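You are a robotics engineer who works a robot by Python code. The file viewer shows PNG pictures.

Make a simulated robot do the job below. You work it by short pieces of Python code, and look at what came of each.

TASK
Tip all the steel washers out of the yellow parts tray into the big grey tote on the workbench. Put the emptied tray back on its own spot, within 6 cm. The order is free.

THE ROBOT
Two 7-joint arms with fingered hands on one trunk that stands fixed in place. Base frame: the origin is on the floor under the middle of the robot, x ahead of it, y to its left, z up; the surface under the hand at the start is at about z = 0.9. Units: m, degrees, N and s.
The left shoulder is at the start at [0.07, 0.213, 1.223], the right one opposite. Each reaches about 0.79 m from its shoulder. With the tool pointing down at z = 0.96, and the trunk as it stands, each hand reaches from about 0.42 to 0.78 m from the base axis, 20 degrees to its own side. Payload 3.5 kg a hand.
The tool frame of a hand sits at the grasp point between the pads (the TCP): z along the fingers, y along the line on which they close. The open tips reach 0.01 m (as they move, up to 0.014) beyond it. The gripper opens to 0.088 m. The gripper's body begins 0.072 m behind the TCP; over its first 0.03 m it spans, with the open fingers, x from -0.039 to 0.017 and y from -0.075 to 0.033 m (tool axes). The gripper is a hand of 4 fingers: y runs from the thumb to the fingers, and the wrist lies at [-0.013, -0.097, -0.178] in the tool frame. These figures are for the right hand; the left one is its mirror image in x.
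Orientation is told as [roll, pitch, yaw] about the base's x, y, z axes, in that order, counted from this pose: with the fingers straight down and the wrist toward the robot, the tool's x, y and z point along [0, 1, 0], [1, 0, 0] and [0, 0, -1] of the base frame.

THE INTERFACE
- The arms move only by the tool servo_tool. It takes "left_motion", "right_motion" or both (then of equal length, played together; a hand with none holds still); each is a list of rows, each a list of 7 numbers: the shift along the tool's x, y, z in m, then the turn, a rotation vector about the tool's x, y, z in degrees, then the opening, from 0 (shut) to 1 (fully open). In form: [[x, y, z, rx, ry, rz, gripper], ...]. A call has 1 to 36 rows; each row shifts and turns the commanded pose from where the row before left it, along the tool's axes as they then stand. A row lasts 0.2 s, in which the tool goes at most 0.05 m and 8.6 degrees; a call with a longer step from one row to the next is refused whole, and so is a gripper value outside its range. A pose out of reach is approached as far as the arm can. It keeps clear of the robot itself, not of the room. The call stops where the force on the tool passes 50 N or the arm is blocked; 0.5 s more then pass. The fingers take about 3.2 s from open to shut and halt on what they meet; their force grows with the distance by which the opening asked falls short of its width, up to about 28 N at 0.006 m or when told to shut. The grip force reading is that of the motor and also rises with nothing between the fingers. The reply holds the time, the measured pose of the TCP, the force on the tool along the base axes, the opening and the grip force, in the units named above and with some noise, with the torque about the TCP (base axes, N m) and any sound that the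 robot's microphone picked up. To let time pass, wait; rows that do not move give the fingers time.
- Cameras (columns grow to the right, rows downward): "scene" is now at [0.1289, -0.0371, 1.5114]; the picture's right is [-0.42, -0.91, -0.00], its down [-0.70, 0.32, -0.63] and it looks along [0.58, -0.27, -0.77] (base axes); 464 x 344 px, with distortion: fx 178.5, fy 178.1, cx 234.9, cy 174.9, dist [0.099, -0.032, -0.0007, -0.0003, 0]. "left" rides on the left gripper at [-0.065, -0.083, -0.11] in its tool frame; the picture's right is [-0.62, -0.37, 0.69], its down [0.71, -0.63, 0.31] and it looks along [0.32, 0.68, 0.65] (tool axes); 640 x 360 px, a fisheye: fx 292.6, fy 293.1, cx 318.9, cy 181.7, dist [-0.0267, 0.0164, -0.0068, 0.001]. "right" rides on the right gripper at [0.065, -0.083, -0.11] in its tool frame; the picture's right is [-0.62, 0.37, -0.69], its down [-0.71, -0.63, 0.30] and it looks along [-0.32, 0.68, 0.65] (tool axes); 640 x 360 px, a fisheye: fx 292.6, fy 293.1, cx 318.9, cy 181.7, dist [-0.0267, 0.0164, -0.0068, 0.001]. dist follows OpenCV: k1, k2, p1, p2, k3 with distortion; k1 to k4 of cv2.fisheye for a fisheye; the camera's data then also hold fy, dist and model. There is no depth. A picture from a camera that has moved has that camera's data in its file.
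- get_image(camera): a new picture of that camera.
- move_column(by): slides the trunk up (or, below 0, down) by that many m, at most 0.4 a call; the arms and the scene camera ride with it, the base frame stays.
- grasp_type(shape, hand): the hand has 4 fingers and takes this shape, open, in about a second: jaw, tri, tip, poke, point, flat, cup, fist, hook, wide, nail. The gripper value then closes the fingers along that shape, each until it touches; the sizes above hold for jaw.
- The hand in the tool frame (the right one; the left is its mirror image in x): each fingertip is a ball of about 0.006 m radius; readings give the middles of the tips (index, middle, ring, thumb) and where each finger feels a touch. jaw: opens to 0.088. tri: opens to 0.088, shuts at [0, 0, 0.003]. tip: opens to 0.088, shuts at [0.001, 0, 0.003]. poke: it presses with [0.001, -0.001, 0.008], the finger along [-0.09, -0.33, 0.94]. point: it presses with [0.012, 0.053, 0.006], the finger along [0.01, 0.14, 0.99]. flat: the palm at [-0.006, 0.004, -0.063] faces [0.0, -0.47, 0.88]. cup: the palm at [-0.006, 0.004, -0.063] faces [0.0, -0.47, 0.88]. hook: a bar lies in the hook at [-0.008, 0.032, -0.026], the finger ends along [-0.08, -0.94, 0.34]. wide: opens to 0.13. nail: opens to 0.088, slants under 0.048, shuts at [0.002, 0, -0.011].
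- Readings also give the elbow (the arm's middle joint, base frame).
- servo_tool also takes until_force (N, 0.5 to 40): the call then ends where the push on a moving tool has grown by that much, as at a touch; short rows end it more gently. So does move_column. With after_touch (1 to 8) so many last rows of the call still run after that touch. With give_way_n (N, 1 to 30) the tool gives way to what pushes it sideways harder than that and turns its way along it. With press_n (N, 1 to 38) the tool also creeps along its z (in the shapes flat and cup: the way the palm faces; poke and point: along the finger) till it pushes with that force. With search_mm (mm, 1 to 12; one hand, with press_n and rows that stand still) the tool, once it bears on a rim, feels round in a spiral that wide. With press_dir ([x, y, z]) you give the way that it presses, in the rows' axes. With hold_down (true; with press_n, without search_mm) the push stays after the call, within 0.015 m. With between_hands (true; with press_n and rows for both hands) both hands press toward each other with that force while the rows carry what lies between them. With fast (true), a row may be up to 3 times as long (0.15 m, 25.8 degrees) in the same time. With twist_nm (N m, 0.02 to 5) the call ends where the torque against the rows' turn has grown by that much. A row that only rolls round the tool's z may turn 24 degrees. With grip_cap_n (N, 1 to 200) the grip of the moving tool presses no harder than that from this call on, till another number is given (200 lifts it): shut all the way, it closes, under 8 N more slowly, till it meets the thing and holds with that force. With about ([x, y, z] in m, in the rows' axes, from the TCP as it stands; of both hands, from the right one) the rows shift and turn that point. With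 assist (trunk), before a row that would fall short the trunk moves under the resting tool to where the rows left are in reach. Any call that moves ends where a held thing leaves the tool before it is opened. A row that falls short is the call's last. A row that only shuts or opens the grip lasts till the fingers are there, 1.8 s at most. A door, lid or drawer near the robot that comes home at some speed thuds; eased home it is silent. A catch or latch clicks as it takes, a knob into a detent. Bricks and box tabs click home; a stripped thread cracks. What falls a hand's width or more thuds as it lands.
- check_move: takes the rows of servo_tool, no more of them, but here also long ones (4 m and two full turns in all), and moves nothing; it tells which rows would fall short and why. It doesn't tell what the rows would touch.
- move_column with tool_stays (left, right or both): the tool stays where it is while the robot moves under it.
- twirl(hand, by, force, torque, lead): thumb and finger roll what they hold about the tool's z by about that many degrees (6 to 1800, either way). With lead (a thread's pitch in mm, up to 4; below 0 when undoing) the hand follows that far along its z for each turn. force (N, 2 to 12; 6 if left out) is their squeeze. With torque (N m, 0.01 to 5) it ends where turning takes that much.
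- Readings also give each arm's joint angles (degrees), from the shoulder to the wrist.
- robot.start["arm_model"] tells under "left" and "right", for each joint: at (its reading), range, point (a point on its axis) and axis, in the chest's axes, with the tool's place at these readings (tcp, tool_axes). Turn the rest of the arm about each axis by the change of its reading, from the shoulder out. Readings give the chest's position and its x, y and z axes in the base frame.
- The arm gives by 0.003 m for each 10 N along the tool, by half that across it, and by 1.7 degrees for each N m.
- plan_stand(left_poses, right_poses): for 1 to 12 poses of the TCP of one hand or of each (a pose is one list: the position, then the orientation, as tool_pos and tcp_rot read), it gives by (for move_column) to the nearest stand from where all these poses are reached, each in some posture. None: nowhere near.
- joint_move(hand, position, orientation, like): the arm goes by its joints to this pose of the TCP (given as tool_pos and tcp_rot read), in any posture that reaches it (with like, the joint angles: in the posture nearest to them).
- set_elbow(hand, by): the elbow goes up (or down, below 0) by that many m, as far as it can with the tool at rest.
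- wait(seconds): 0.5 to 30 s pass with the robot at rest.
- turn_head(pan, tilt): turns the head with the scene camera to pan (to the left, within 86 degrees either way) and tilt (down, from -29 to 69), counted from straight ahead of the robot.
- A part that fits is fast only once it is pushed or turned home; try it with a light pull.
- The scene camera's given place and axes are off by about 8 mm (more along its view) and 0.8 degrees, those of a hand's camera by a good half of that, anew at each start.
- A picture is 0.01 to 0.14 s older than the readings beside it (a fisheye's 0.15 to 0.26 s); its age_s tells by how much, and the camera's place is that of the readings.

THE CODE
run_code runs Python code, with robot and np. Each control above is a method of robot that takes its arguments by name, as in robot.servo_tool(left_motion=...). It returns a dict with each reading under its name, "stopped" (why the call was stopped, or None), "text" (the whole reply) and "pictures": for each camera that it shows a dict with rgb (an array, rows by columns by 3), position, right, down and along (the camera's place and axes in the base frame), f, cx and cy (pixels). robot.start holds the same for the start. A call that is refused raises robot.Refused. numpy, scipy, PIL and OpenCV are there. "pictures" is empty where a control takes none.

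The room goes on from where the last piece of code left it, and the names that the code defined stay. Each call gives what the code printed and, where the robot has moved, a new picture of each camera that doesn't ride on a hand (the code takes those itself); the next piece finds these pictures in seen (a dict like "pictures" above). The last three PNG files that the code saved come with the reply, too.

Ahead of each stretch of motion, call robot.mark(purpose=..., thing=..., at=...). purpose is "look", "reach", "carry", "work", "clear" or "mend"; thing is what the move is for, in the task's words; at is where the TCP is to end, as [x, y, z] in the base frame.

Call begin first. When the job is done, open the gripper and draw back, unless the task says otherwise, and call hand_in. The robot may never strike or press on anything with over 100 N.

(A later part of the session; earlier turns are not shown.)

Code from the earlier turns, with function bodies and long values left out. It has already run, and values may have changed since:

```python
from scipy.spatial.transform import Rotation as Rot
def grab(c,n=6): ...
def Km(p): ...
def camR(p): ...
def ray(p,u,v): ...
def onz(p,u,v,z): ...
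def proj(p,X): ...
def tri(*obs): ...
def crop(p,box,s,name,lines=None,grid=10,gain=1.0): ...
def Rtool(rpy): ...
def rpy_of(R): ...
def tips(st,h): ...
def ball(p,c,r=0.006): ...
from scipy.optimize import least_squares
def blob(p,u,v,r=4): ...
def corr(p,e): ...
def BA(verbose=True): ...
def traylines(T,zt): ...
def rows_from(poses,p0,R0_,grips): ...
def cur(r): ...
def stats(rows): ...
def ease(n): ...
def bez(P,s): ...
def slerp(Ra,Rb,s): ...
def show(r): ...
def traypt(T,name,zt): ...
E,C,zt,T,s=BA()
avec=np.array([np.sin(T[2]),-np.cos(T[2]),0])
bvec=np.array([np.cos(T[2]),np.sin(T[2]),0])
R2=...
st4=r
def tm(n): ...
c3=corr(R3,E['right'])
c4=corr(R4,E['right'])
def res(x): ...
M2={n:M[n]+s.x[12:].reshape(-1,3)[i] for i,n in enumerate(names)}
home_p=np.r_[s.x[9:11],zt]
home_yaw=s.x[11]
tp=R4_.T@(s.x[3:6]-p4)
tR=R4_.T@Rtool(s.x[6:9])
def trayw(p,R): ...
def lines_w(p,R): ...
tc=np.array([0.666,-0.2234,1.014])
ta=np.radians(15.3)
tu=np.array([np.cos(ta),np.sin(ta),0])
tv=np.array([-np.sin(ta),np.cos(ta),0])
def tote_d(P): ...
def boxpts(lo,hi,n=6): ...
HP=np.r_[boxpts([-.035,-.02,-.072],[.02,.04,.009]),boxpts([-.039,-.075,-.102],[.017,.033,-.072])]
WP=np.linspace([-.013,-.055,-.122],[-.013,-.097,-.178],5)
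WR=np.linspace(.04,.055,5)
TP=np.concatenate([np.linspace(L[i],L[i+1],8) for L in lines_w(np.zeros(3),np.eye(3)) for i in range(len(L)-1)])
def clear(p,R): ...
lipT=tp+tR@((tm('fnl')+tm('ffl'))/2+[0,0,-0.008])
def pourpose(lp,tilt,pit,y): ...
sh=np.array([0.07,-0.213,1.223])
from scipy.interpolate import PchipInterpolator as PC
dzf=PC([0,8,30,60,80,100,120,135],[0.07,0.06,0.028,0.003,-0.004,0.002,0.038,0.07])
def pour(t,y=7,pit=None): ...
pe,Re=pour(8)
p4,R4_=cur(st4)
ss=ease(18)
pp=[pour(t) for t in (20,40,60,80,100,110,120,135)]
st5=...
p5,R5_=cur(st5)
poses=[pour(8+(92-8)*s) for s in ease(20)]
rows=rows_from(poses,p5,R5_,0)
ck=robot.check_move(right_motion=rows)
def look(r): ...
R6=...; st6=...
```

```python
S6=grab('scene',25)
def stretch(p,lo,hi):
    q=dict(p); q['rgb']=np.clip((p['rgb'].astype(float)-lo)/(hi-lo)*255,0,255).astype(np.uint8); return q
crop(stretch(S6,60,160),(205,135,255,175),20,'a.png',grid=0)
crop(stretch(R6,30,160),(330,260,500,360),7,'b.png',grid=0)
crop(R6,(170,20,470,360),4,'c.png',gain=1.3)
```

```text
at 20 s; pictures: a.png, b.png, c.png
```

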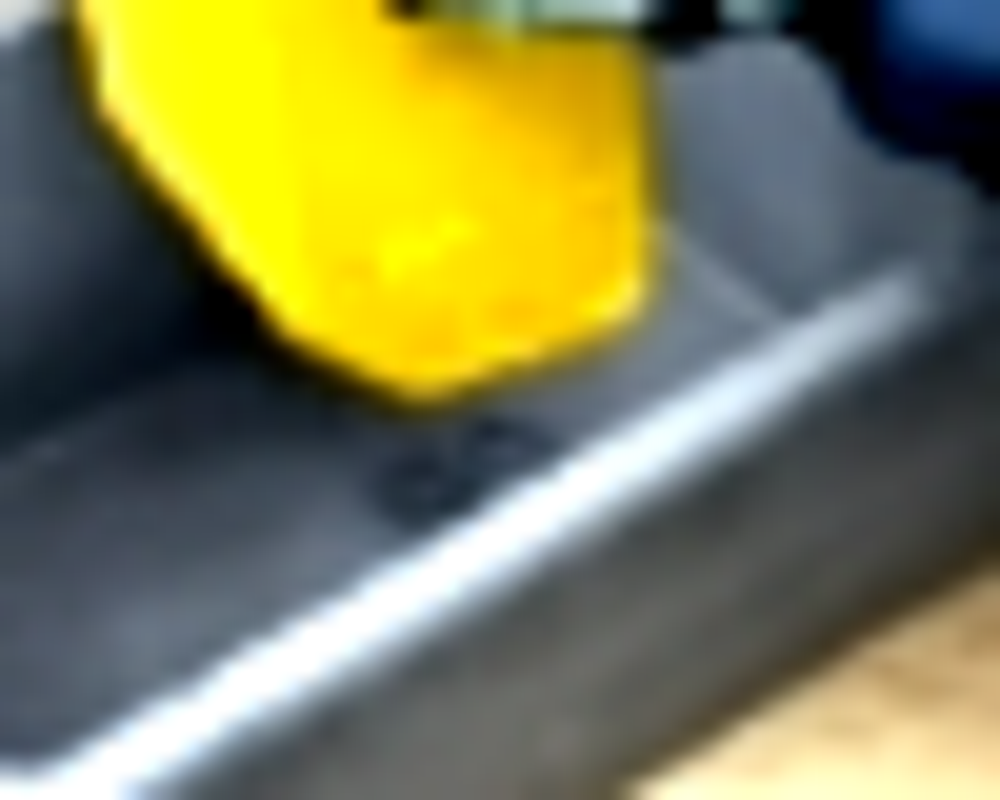

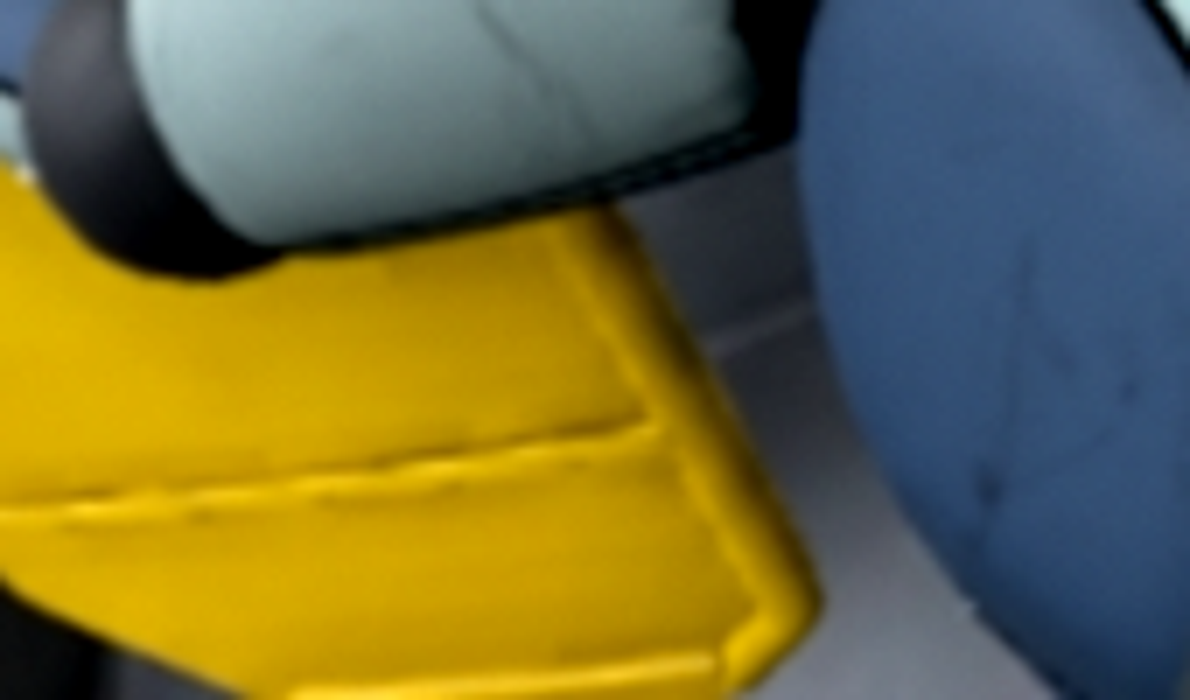

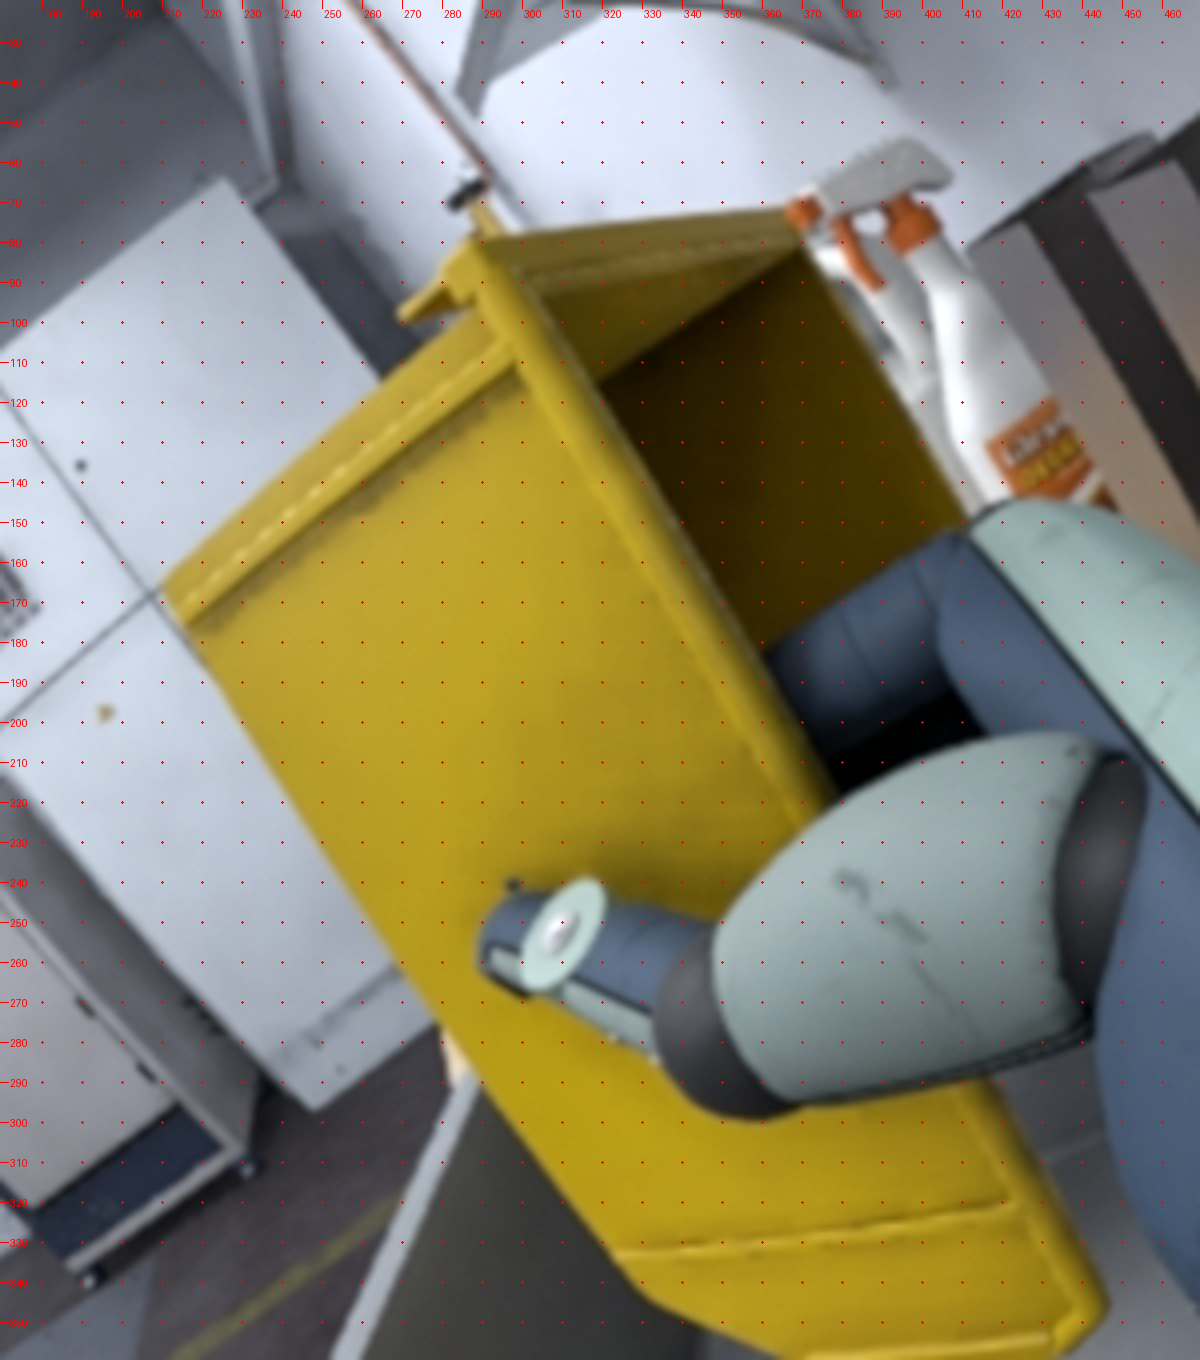

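```python
def fit_inhand(pic,st_,o):
    c=corr(pic,E['right']); p,R=cur(st_)
    f=lambda x:np.concatenate([proj(c,p+R@(x[:3]+Rot.from_rotvec(x[3:]).as_matrix()@M2[n]))[0]-o[n] for n in o])
    s=least_squares(f,np.r_[tp,Rot.from_matrix(tR).as_rotvec()],x_scale='jac')
    print('in hand',s.x[:3],np.degrees(s.x[3:]),'rms',np.sqrt(np.mean(s.fun**2)).round(2))
    return s.x[:3],Rot.from_rotvec(s.x[3:]).as_matrix()
tp6,tR6=fit_inhand(R6,st6,dict(bnt=(287.5,79.5),bft=(366,70.5),bnb=(209,166),knb=(331,344),fnt=(447,346)))
p6,R6_=cur(st6)
print('lip rel tote',[(p6+R6_@(tp6+tR6@tm(n))-tc)@np.stack([tu,tv,[0,0,1]],1) for n in ('fnl','ffl')], rpy_of(R6_@tR6))
poses=[pour(92+(135-92)*s) for s in ease(12)]
poses+=[poses[-1]]*2
rows=rows_from(poses,p6,R6_,0); print(stats(rows), min(min(clear(*q)) for q in poses))
ck=robot.check_move(right_motion=rows); print(ck['text'])
if 'every row' in ck['text']:
    robot.mark(purpose='work',thing='yellow parts tray',at=[float(x) for x in poses[-1][0]])
    r=robot.servo_tool(right_motion=rows); show(r); st7=r
    R7,L7,S7=look(r)
```

```text
in hand [-0.025   0.0408  0.0391] [ 6.5489 -1.6823 15.5899] rms 1.36
lip rel tote [array([-0.0516,  0.0204,  0.0024]), array([ 0.0504, -0.0007, -0.0121])] [91.0294  7.8873  3.6314]
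(14, np.float64(0.0111), np.float64(5.33)) 0.018
every row is in reach
right fingertips at the last pose, as now bent (base frame): [[0.636, -0.293, 1.157], [0.635, -0.284, 1.147], [0.631, -0.276, 1.134], [0.626, -0.289, 1.153]]
time: 23.2
right_tool_pos: [0.6331, -0.2916, 1.1507]
right_tcp_rot: [134.3, 2.6, -9.1]
right_wrist_force: [-0.2, 0.4, -1.3]
right_mean force: [-0.33, 0.43, -0.79]
right_wrist_torque: [-0.04, 0.05, 0.0]
right_finger_gap: 0.0
right_grasp_force: 27.3
right_shape: jaw
right_fingertips: [[0.0046, 0.0029, 0.004], [-0.008, 0.0004, 0.0022], [-0.0242, -0.0027, -0.0012], [0.0002, -0.0067, 0.002]]
right_touch: [[0.0063, 0.0001, 0.0025], [-0.0064, -0.0032, 0.0026], [-0.0216, -0.0063, -0.0011], [-0.0001, -0.0037, 0.0024]]
right_joint angles: [64.7, 44.8, 73.3, 52.0, -73.7, -14.9, 48.8]
right_elbow: [0.2696, -0.4006, 1.1165]
right joints allow a turn about the tool's z of: [80.0, -20.0]
trunk travel left (down, up): [-0.786, 0.054]
chest position: [0.0032, -0.0031, 1.2221]
chest axes: [[1.0, 0.0, -0.0034], [0.0, 1.0, 0.0019], [0.0034, -0.0019, 1.0]]
head pan, tilt: [-24.8, 50.5]
heard: thud, thud, thud, thud
at 23 s; pictures: scene, a.png, b.png, c.png
```

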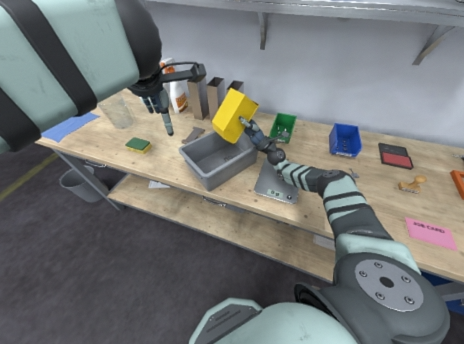

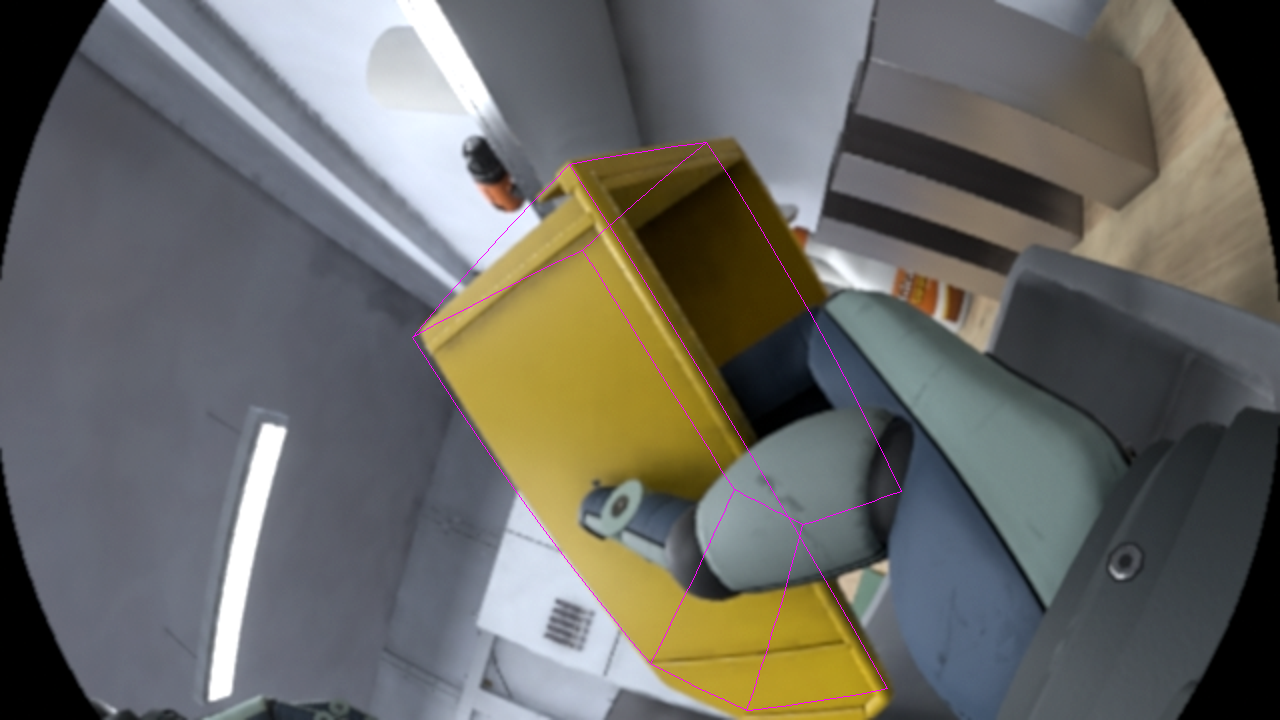

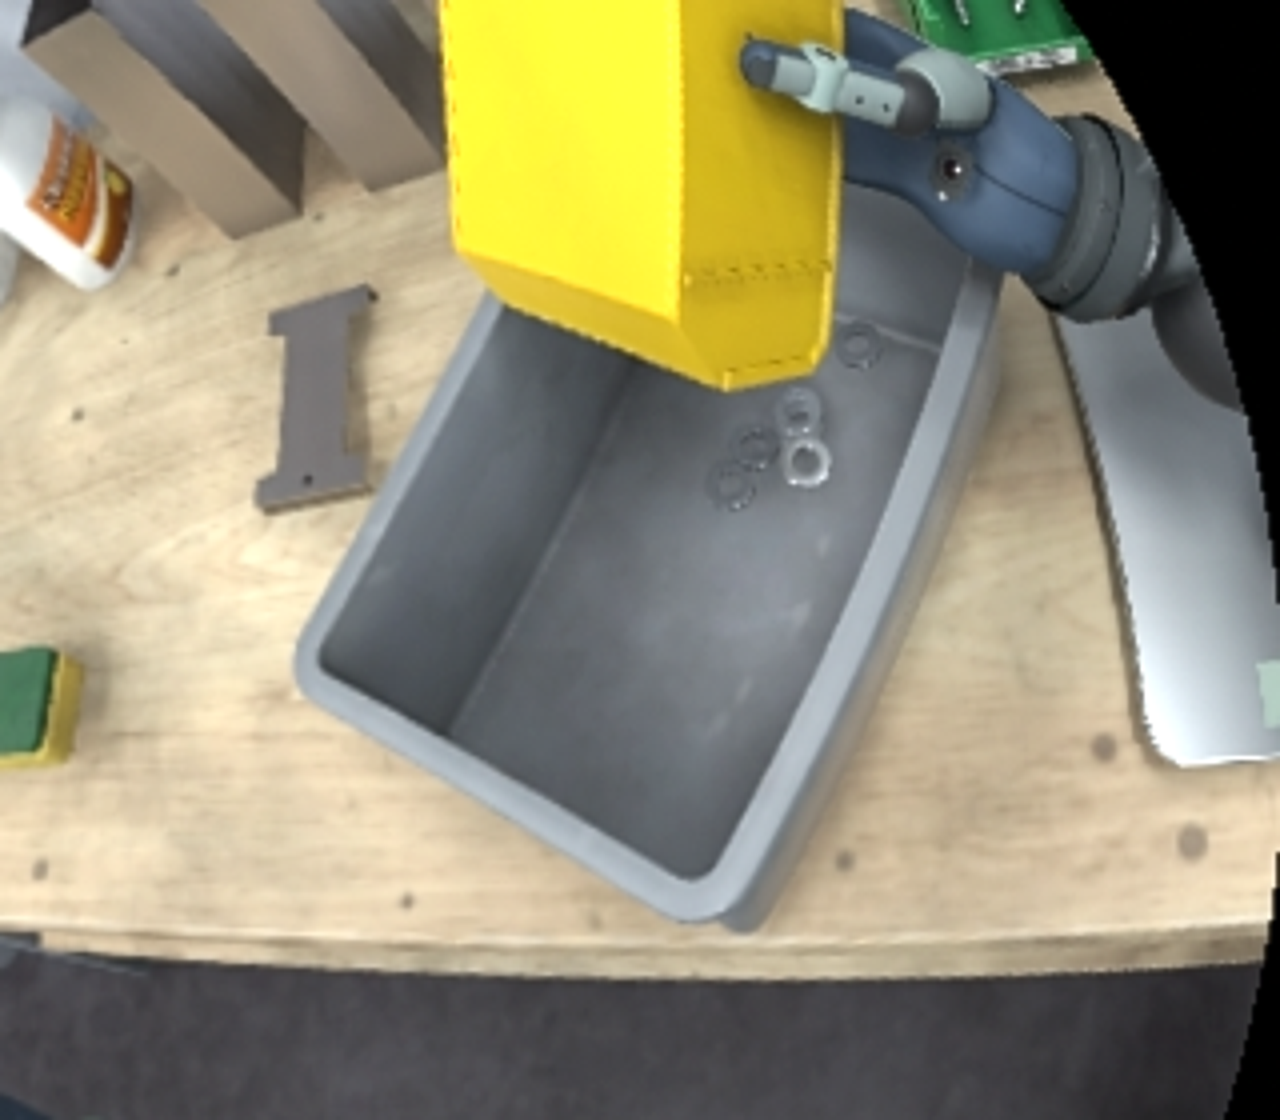

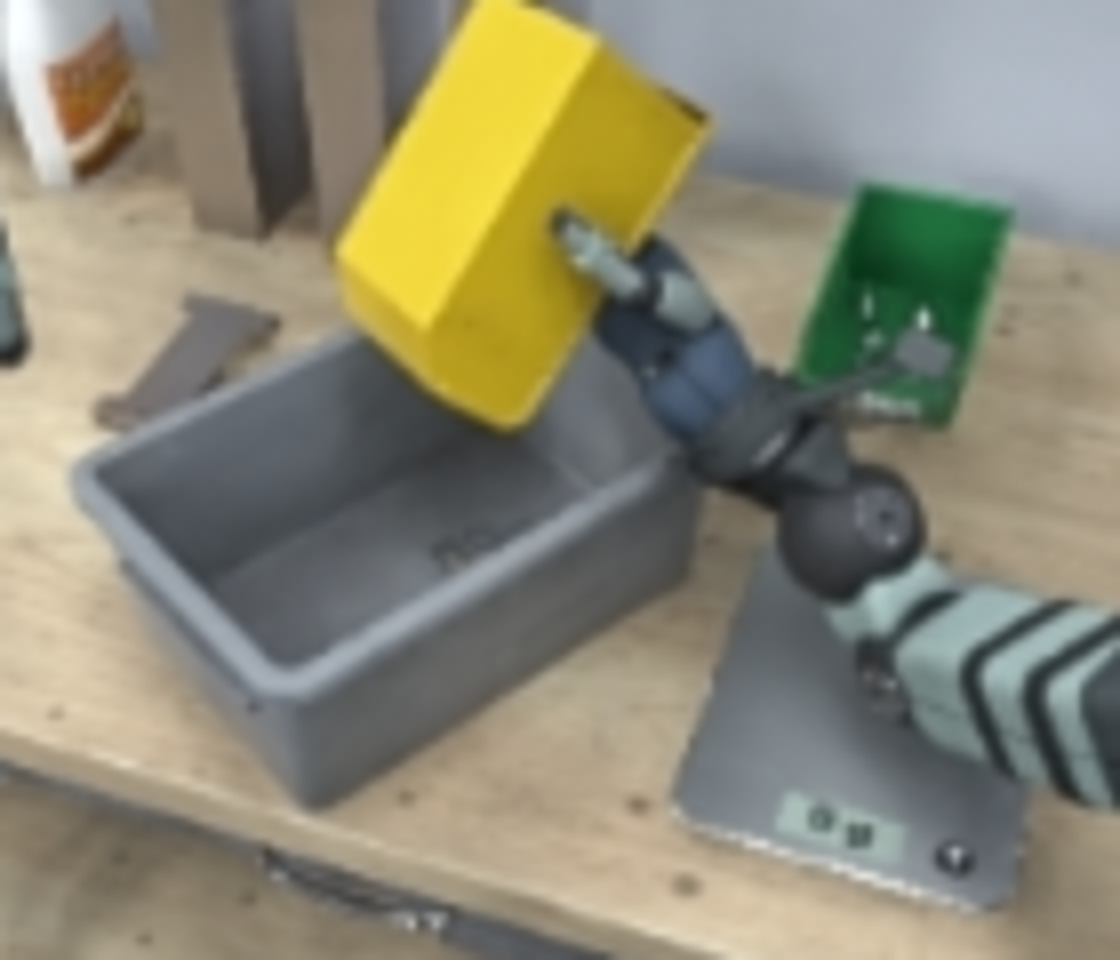

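```python
L7=grab('left',25)
crop(stretch(L7,70,190),(485,70,555,140),15,'a.png',grid=0)
crop(R7,(170,20,470,360),4,'c.png',gain=1.3)
```

```text
at 23 s; pictures: a.png, c.png
```

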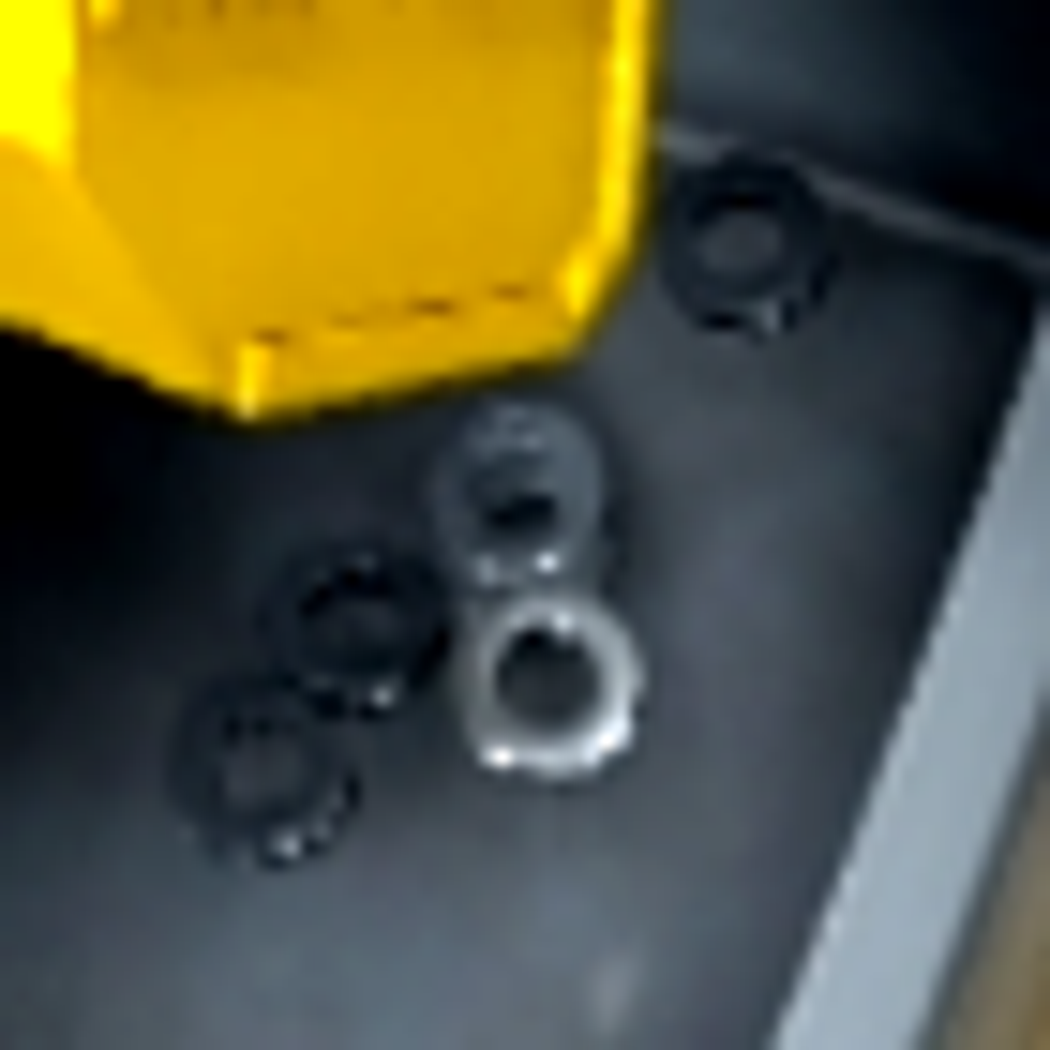

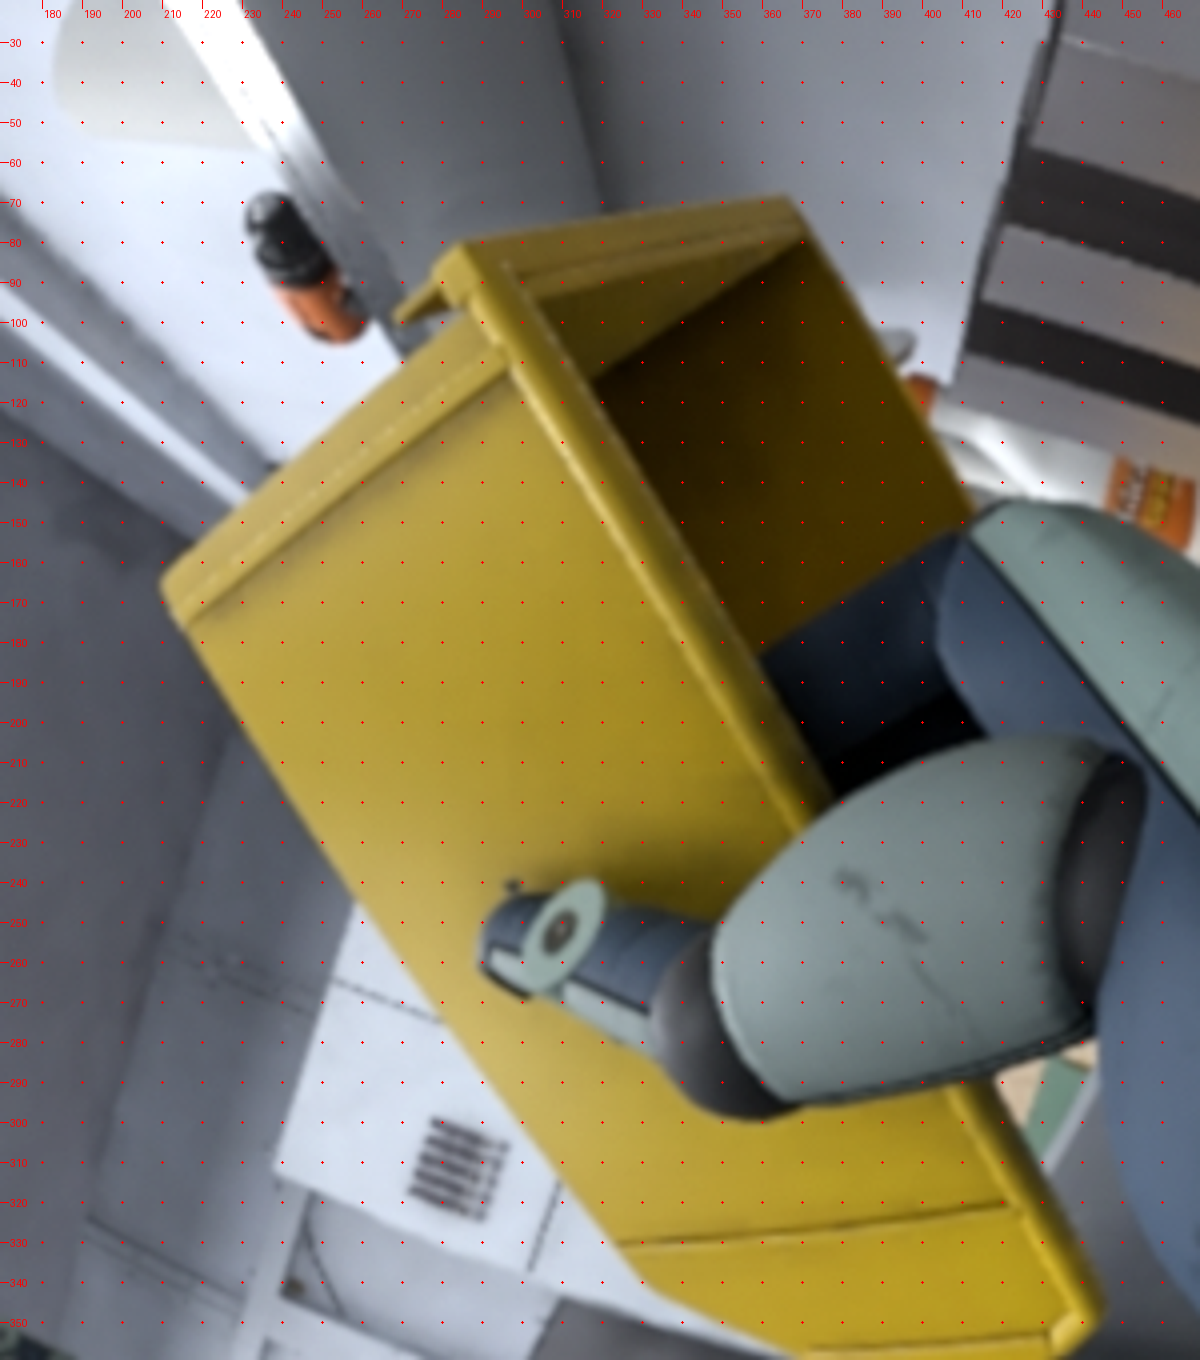

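```python
tp4,tR4=tp.copy(),tR.copy()
goal=home_p+avec*0.005-bvec*0.003
def placepose(dz,pit=0,back=0):
    Rt=Rtool([0,pit,home_yaw]); R=Rt@tR.T
    return goal+[0,0,dz]-bvec*back-R@tp,R
p7,R7_=cur(st7)
def trap(n,a=0.25):
    t=(np.arange(n)+0.5)/n; v=np.sin(np.pi/2*np.clip(np.minimum(t,1-t)/a,0,1)); return np.cumsum(v)/v.sum()
for pit in (0,3,6,9):
    pe,Re=placepose(0.09,pit,0.02)
    n=28; poses=[]
    e7=rpy_of(R7_); ee=rpy_of(Re)
    rs=np.r_[trap(25),1,1,1]
    for s,q in zip(trap(n,0.3),rs):
        p=bez([p7,p7+[-0.005,0.0,-0.01],p7+[-0.02,-0.02,-0.01],pe+[0.0,0.06,0.10],pe],s)
        e=e7+(ee-e7)*np.array([q,s,s**1.5]); poses.append((p,Rtool(e)))
    rows=rows_from(poses,p7,R7_,0)
    ck=robot.check_move(right_motion=rows_from(poses+[placepose(0.04,pit,0.003),placepose(-0.003,pit)],p7,R7_,0)); print(pit,pe,ee,stats(rows),ck['text'])
    if 'every row' in ck['text']: break
for p,R in poses:
    w=trayw(p,R); print(p,rpy_of(R).round(0),[float(x) for x in clear(p,R)],((p+R@lipT-tc)@np.stack([tu,tv],1)).round(3),round(min(x[2] for x in w.values()),3))
```

```text
0 [ 0.5408 -0.5881  1.0213] [ -0.7726  -9.8436 -32.5972] (28, np.float64(0.0244), np.float64(6.9)) every row is in reach
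right fingertips at the last pose, as now bent (base frame): [[0.559, -0.601, 0.925], [0.551, -0.61, 0.926], [0.539, -0.62, 0.93], [0.548, -0.599, 0.926]]
[ 0.633  -0.2916  1.1505] [133.   3.  -9.] [0.039, 0.018, 0.049, 0.048] [0.005 0.005] 1.05
[ 0.6327 -0.2916  1.15  ] [131.   2.  -9.] [0.04, 0.022, 0.048, 0.053] [0.004 0.002] 1.047
[ 0.6323 -0.2918  1.1493] [127.   2.  -9.] [0.043, 0.027, 0.048, 0.06] [ 0.002 -0.003] 1.042
[ 0.6315 -0.2923  1.1483] [122.   2.  -9.] [0.046, 0.035, 0.043, 0.071] [-0.002 -0.009] 1.038
[ 0.6304 -0.2934  1.1472] [116.   1. -10.] [0.053, 0.044, 0.039, 0.085] [-0.006 -0.019] 1.033
[ 0.6287 -0.2956  1.146 ] [110.   1. -10.] [0.06, 0.056, 0.035, 0.1] [-0.012 -0.03 ] 1.03
[ 0.6266 -0.2992  1.1447] [103.   0. -11.] [0.07, 0.068, 0.034, 0.117] [-0.019 -0.044] 1.028
[ 0.6238 -0.3045  1.1433] [ 96.  -0. -12.] [0.08, 0.082, 0.025, 0.135] [-0.027 -0.059] 1.027
[ 0.6204 -0.3118  1.1417] [ 90.  -1. -12.] [0.089, 0.096, 0.014, 0.153] [-0.036 -0.077] 1.028
[ 0.6164 -0.3209  1.14  ] [ 83.  -1. -13.] [0.09, 0.11, 0.014, 0.171] [-0.047 -0.096] 1.025
[ 0.6119 -0.332   1.1379] [ 77.  -2. -14.] [0.087, 0.125, 0.01, 0.188] [-0.06  -0.116] 1.023
[ 0.6069 -0.3451  1.1355] [ 70.  -2. -15.] [0.085, 0.14, 0.009, 0.205] [-0.074 -0.139] 1.022
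[ 0.6014 -0.36    1.1325] [ 63.  -3. -16.] [0.083, 0.154, 0.02, 0.22] [-0.089 -0.162] 1.022
[ 0.5955 -0.3768  1.129 ] [ 57.  -4. -17.] [0.082, 0.168, 0.032, 0.234] [-0.105 -0.186] 1.023
[ 0.5893 -0.3951  1.1248] [ 50.  -4. -19.] [0.082, 0.18, 0.04, 0.246] [-0.123 -0.211] 1.025
[ 0.5828 -0.4148  1.1198] [ 44.  -5. -20.] [0.09, 0.191, 0.061, 0.256] [-0.141 -0.236] 1.027
[ 0.5762 -0.4356  1.1139] [ 37.  -5. -21.] [0.102, 0.201, 0.08, 0.264] [-0.159 -0.261] 1.03
[ 0.5697 -0.4571  1.1071] [ 30.  -6. -22.] [0.109, 0.208, 0.084, 0.268] [-0.178 -0.286] 1.029
[ 0.5634 -0.479   1.099 ] [ 24.  -6. -24.] [0.113, 0.213, 0.082, 0.27] [-0.197 -0.31 ] 1.028
[ 0.5574 -0.5008  1.0898] [ 17.  -7. -25.] [0.121, 0.216, 0.078, 0.268] [-0.214 -0.332] 1.027
[ 0.5521 -0.5217  1.0793] [ 11.  -8. -27.] [0.132, 0.216, 0.085, 0.262] [-0.231 -0.352] 1.024
[ 0.5478 -0.5405  1.068 ] [  6.  -8. -28.] [0.144, 0.214, 0.099, 0.253] [-0.244 -0.369] 1.021
[ 0.5446 -0.5564  1.0565] [  2.  -9. -29.] [0.156, 0.211, 0.115, 0.242] [-0.255 -0.383] 1.015
[ 0.5425 -0.5689  1.0454] [  0.  -9. -30.] [0.166, 0.208, 0.128, 0.231] [-0.263 -0.393] 1.008
[ 0.5413 -0.5779  1.0356] [ -1.  -9. -31.] [0.173, 0.206, 0.138, 0.221] [-0.269 -0.401] 1.0
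[ 0.5409 -0.5838  1.0279] [ -1. -10. -32.] [0.179, 0.205, 0.143, 0.212] [-0.272 -0.405] 0.993
[ 0.5408 -0.5871  1.023 ] [ -1. -10. -32.] [0.181, 0.204, 0.146, 0.207] [-0.273 -0.408] 0.988
[ 0.5408 -0.5881  1.0213] [ -1. -10. -33.] [0.182, 0.204, 0.147, 0.205] [-0.274 -0.409] 0.987
at 23 s; pictures: scene
```

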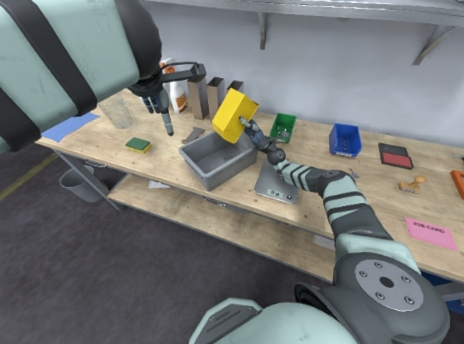

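```python
pit=1
pe,Re=placepose(0.09,pit,0.02)
n=28; poses=[]; ee=rpy_of(Re)
for s,q in zip(trap(n,0.3),rs):
    p=bez([p7,p7+[0.005,0.01,0.02],p7+[-0.01,-0.01,0.04],pe+[0.0,0.06,0.12],pe],s)
    e=e7+(ee-e7)*np.array([q,s,s**1.5]); poses.append((p,Rtool(e)))
rows=rows_from(poses,p7,R7_,0); print(stats(rows),np.min([clear(*q) for q in poses],0))
ck=robot.check_move(right_motion=rows_from(poses+[placepose(0.04,pit,0.003),placepose(-0.003,pit)],p7,R7_,0)); print(ck['text'])
if 'every row' in ck['text'] and np.min([clear(*q)[2] for q in poses])>0.028:
    robot.mark(purpose='carry',thing='yellow parts tray',at=[float(x) for x in placepose(0,pit)[0]])
    r=robot.servo_tool(right_motion=rows); show(r); st8=r
    robot.get_image(camera='right')
    R8=grab('right',5); L8=grab('left',20)
    crop(R8,(130,0,500,360),4,'c.png',gain=1.3)
    crop(L8,(370,0,640,250),4,'a.png',gain=1.1,grid=0)
    crop(stretch(L8,80,190),(485,70,555,140),15,'b.png',grid=0)
```

```text
(28, np.float64(0.0266), np.float64(6.87)) [0.039 0.019 0.038 0.049]
every row is in reach
right fingertips at the last pose, as now bent (base frame): [[0.56, -0.601, 0.926], [0.551, -0.611, 0.927], [0.539, -0.621, 0.931], [0.548, -0.6, 0.927]]
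time: 29.2
right_tool_pos: [0.5397, -0.5895, 1.0227]
right_tcp_rot: [-0.7, -8.7, -32.8]
right_wrist_force: [-0.6, 0.3, -1.2]
right_wrist_torque: [0.0, 0.01, 0.0]
right_finger_gap: 0.0
right_grasp_force: 28.3
right_shape: jaw
right_fingertips: [[0.0051, 0.0008, 0.0032], [-0.0082, 0.0027, 0.0038], [-0.0217, 0.0027, 0.0004], [-0.0006, -0.0081, 0.002]]
right_touch: [[0.0049, -0.002, 0.003], [-0.0083, -0.0017, 0.0031], [-0.0221, -0.0012, -0.0004], [-0.001, -0.0049, 0.002]]
right_joint angles: [142.6, 46.4, -12.2, 83.2, 12.2, 2.4, -24.6]
right_elbow: [0.2114, -0.4319, 1.3635]
right joints allow a turn about the tool's z of: [80.0, -80.0]
trunk travel left (down, up): [-0.786, 0.054]
chest position: [0.0026, -0.0018, 1.2238]
chest axes: [[1.0, 0.0, -0.003], [0.0, 1.0, 0.0024], [0.003, -0.0024, 1.0]]
head pan, tilt: [-24.8, 50.5]
at 29 s; pictures: scene, c.png, a.png, b.png
```

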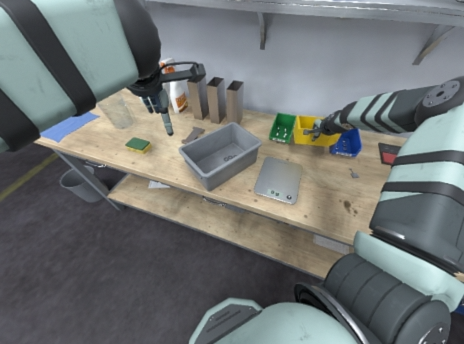

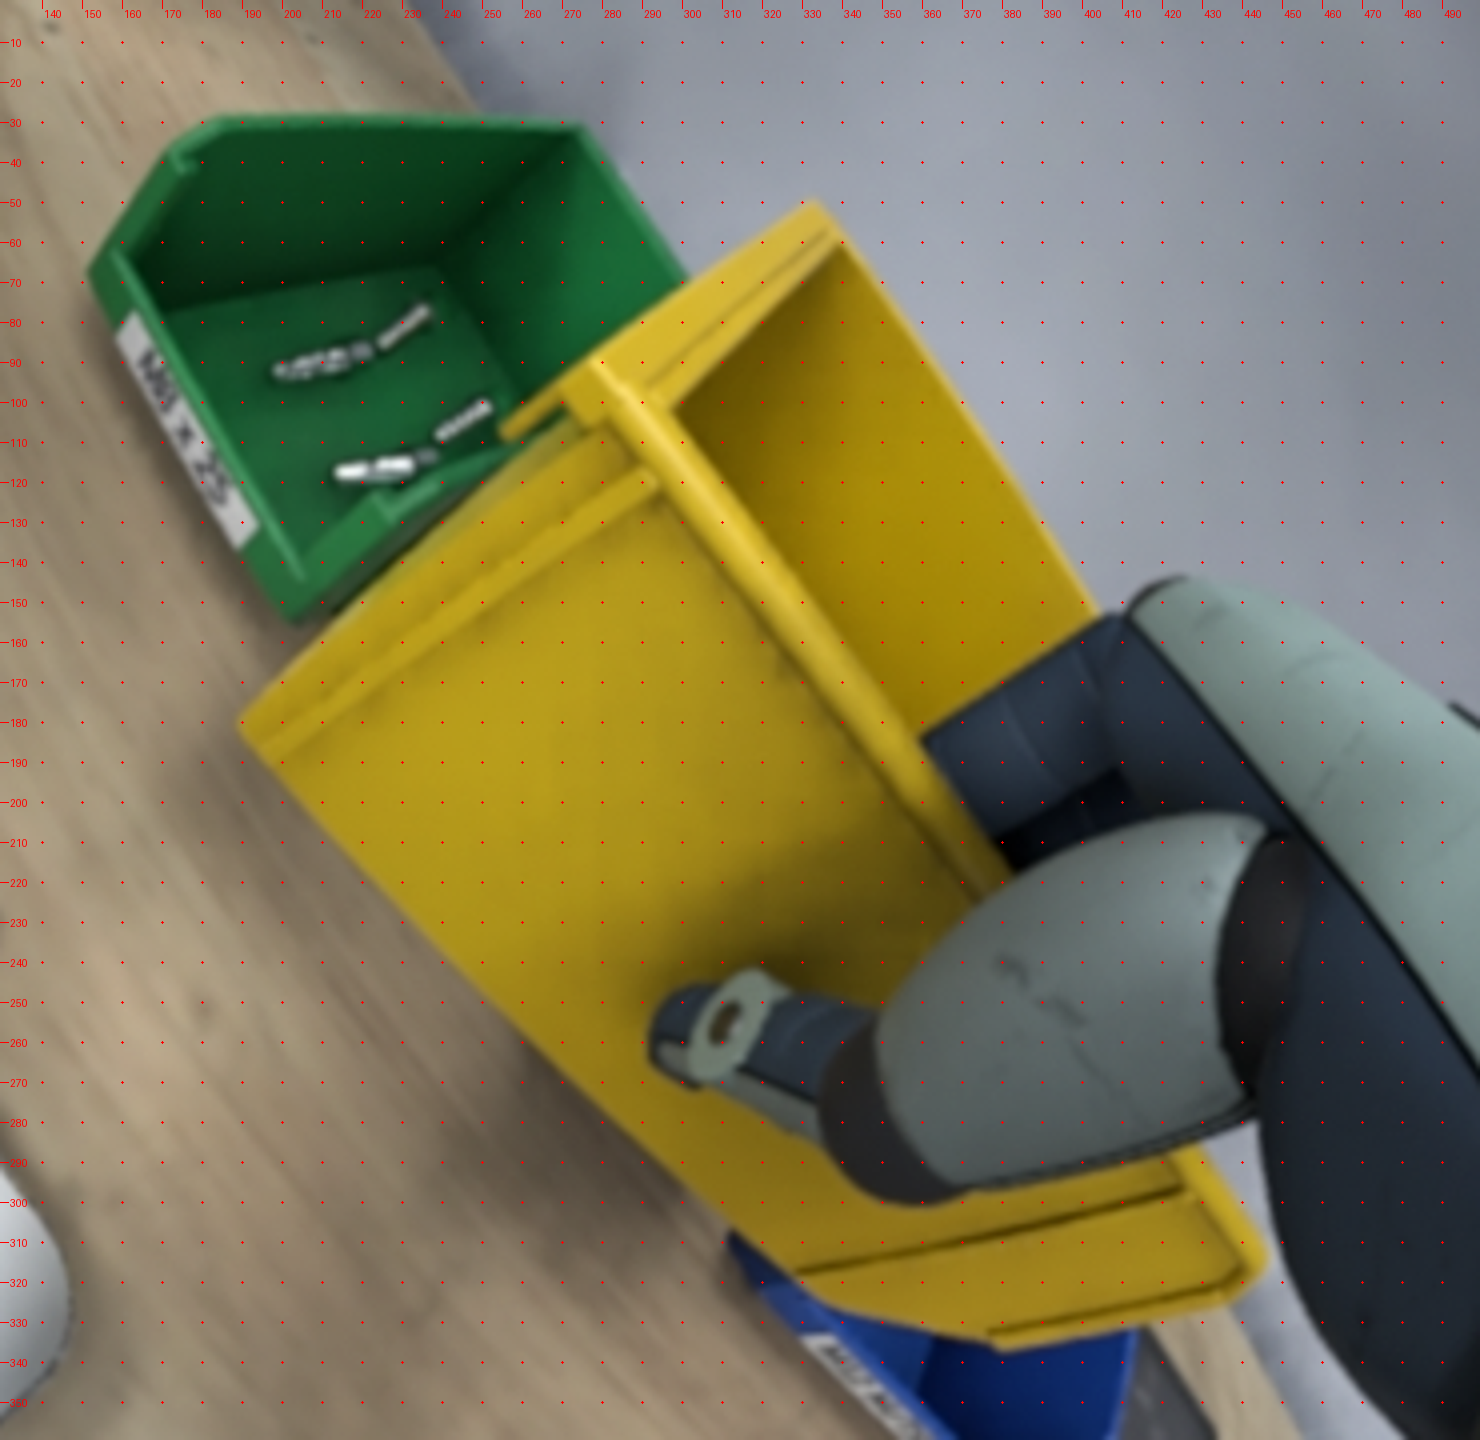

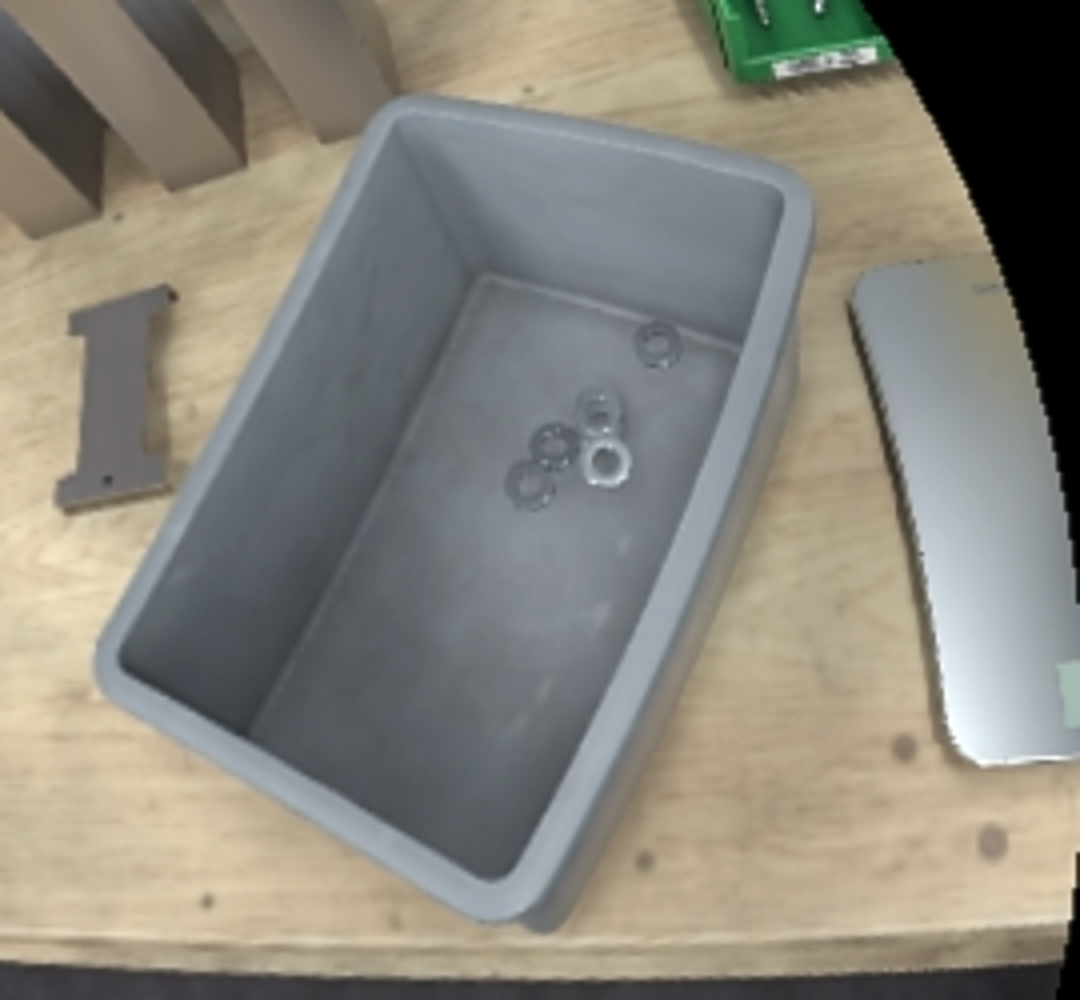

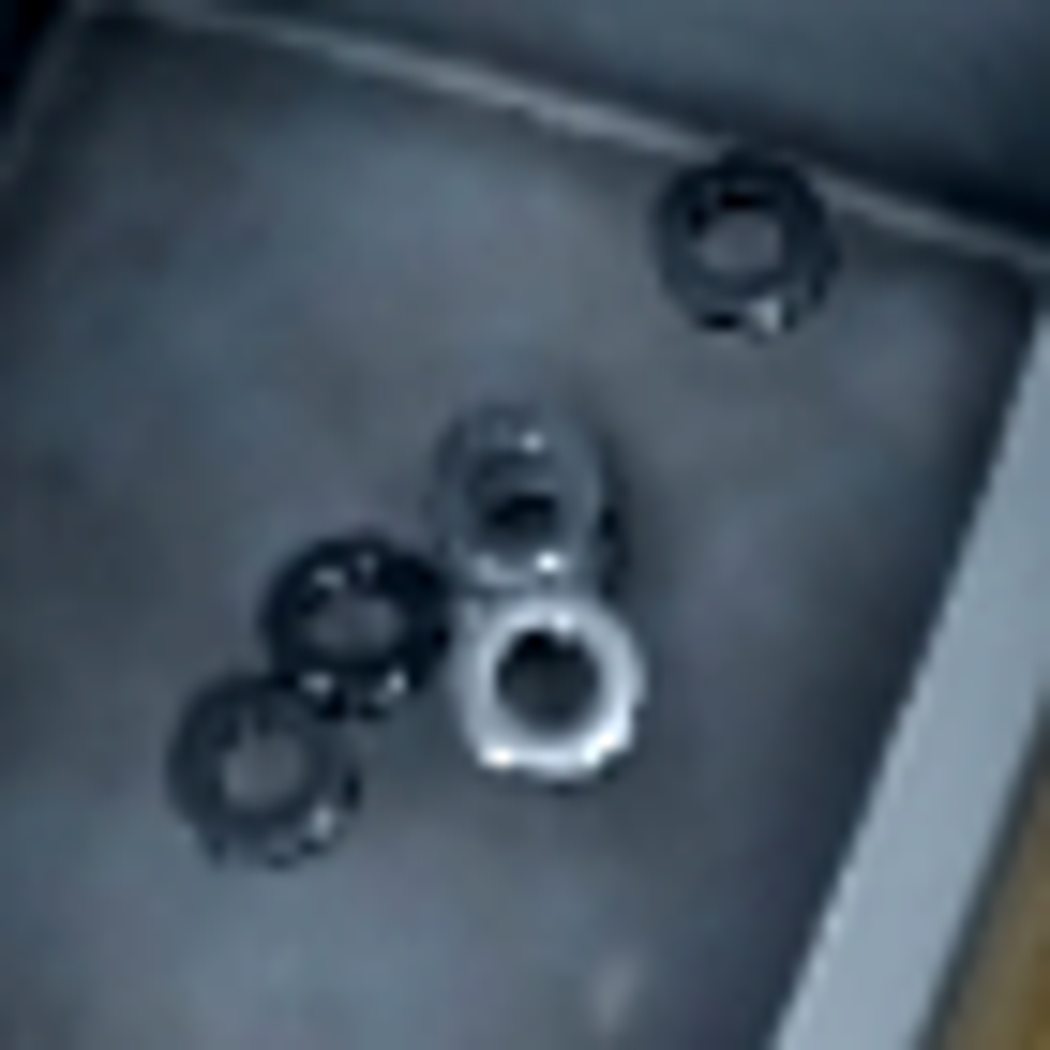

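```python
tp,tR=fit_inhand(R8,st8,dict(bnt=(277,88),bft=(333,49),bnb=(188.5,180),knb=(336,326),fnt=(446.5,314),fnl=(379,337)))
p8,R8_=cur(st8)
print(rpy_of(R8_@tR), p8+R8_@tp-home_p)
AB=np.stack([avec,bvec,[0,0,1]],1)
print({k:((v-home_p)@AB).round(3).tolist() for k,v in trayw(p8,R8_).items()})
S8=grab('scene',10)
crop(corr(S8,E['scene']),(260,103,370,168),12,'a.png',lines=lines_w(p8,R8_))
c8=corr(R8,E['right']); c2=corr(R2,E['right'])
# neighbours
for n,ob in [('green front corner',[(c8,203,155.5),(c4,185.5,153),(c3,235,104.5),(C['R1'],174,173)]),('green top front',[(c8,227.5,130),(c4,204,132),(c3,283.5,61),(C['R1'],189,155)]),('blue corner',[(c8,311,307),(C['R0'],308,282.5),(C['S0'],329,151.5)])]:
    X,e=tri(*ob); print(n,((X-home_p)@AB).round(4),e)
for n,uv in [('blue back-left top',(333.3,121.5)),('blue front-left top',(331.3,143)),('green back-right top',(296.2,115.5))]:
    print(n,((onz(C['S0'],*uv,zt+0.072)-home_p)@AB).round(4))
crop(S7,(260,103,370,168),12,'b.png')
for pit in (0,3,6,9,12):
    q=placepose(0,pit)
    ck=robot.check_move(right_motion=rows_from([placepose(0.075,pit,0.01),placepose(0.04,pit,0.003),placepose(-0.003,pit)],p8,R8_,0)); print(pit,q[0],rpy_of(q[1]),ck['text'].split('\n')[0])
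```

```text
in hand [-0.0124  0.0412  0.0439] [10.9466  1.7014  0.7291] rms 0.73
[  1.0459   2.2484 -33.4961] [-0.0161  0.0195  0.0891]
{'bnt': [-0.071, -0.091, 0.163], 'bft': [-0.093, 0.012, 0.159], 'bnb': [-0.064, -0.092, 0.093], 'bfb': [-0.086, 0.011, 0.088], 'knb': [0.06, -0.066, 0.09], 'kfb': [0.038, 0.037, 0.086], 'fnt': [0.09, -0.057, 0.16], 'fft': [0.068, 0.046, 0.156], 'fnl': [0.09, -0.059, 0.111], 'ffl': [0.068, 0.044, 0.107]}
green front corner [-0.0898 -0.0109  0.0207] [0.0018, 0.0017, 0.0007, 0.0005]
green top front [-0.0899 -0.0144  0.0672] [0.0015, 0.0015, 0.0013, 0.0003]
blue corner [ 0.0955 -0.006   0.0156] [0.0015, 0.0025, 0.0039]
blue back-left top [0.0879 0.1572 0.072 ]
blue front-left top [ 0.0873 -0.0145  0.072 ]
green back-right top [-0.092   0.1517  0.072 ]
0 [ 0.558  -0.6028  0.9315] [ -1.793  -10.9336 -44.8178] every row is in reach
3 [ 0.5594 -0.6041  0.934 ] [ -1.7453  -7.934  -44.8256] every row is in reach
6 [ 0.5608 -0.6056  0.9364] [ -1.6983  -4.9344 -44.8309] every row is in reach
9 [ 0.5623 -0.6071  0.9387] [ -1.6517  -1.9347 -44.8337] every row is in reach
12 [ 0.5639 -0.6087  0.9409] [ -1.6052   1.0649 -44.8341] every row is in reach
at 29 s; pictures: scene, a.png, b.png
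```

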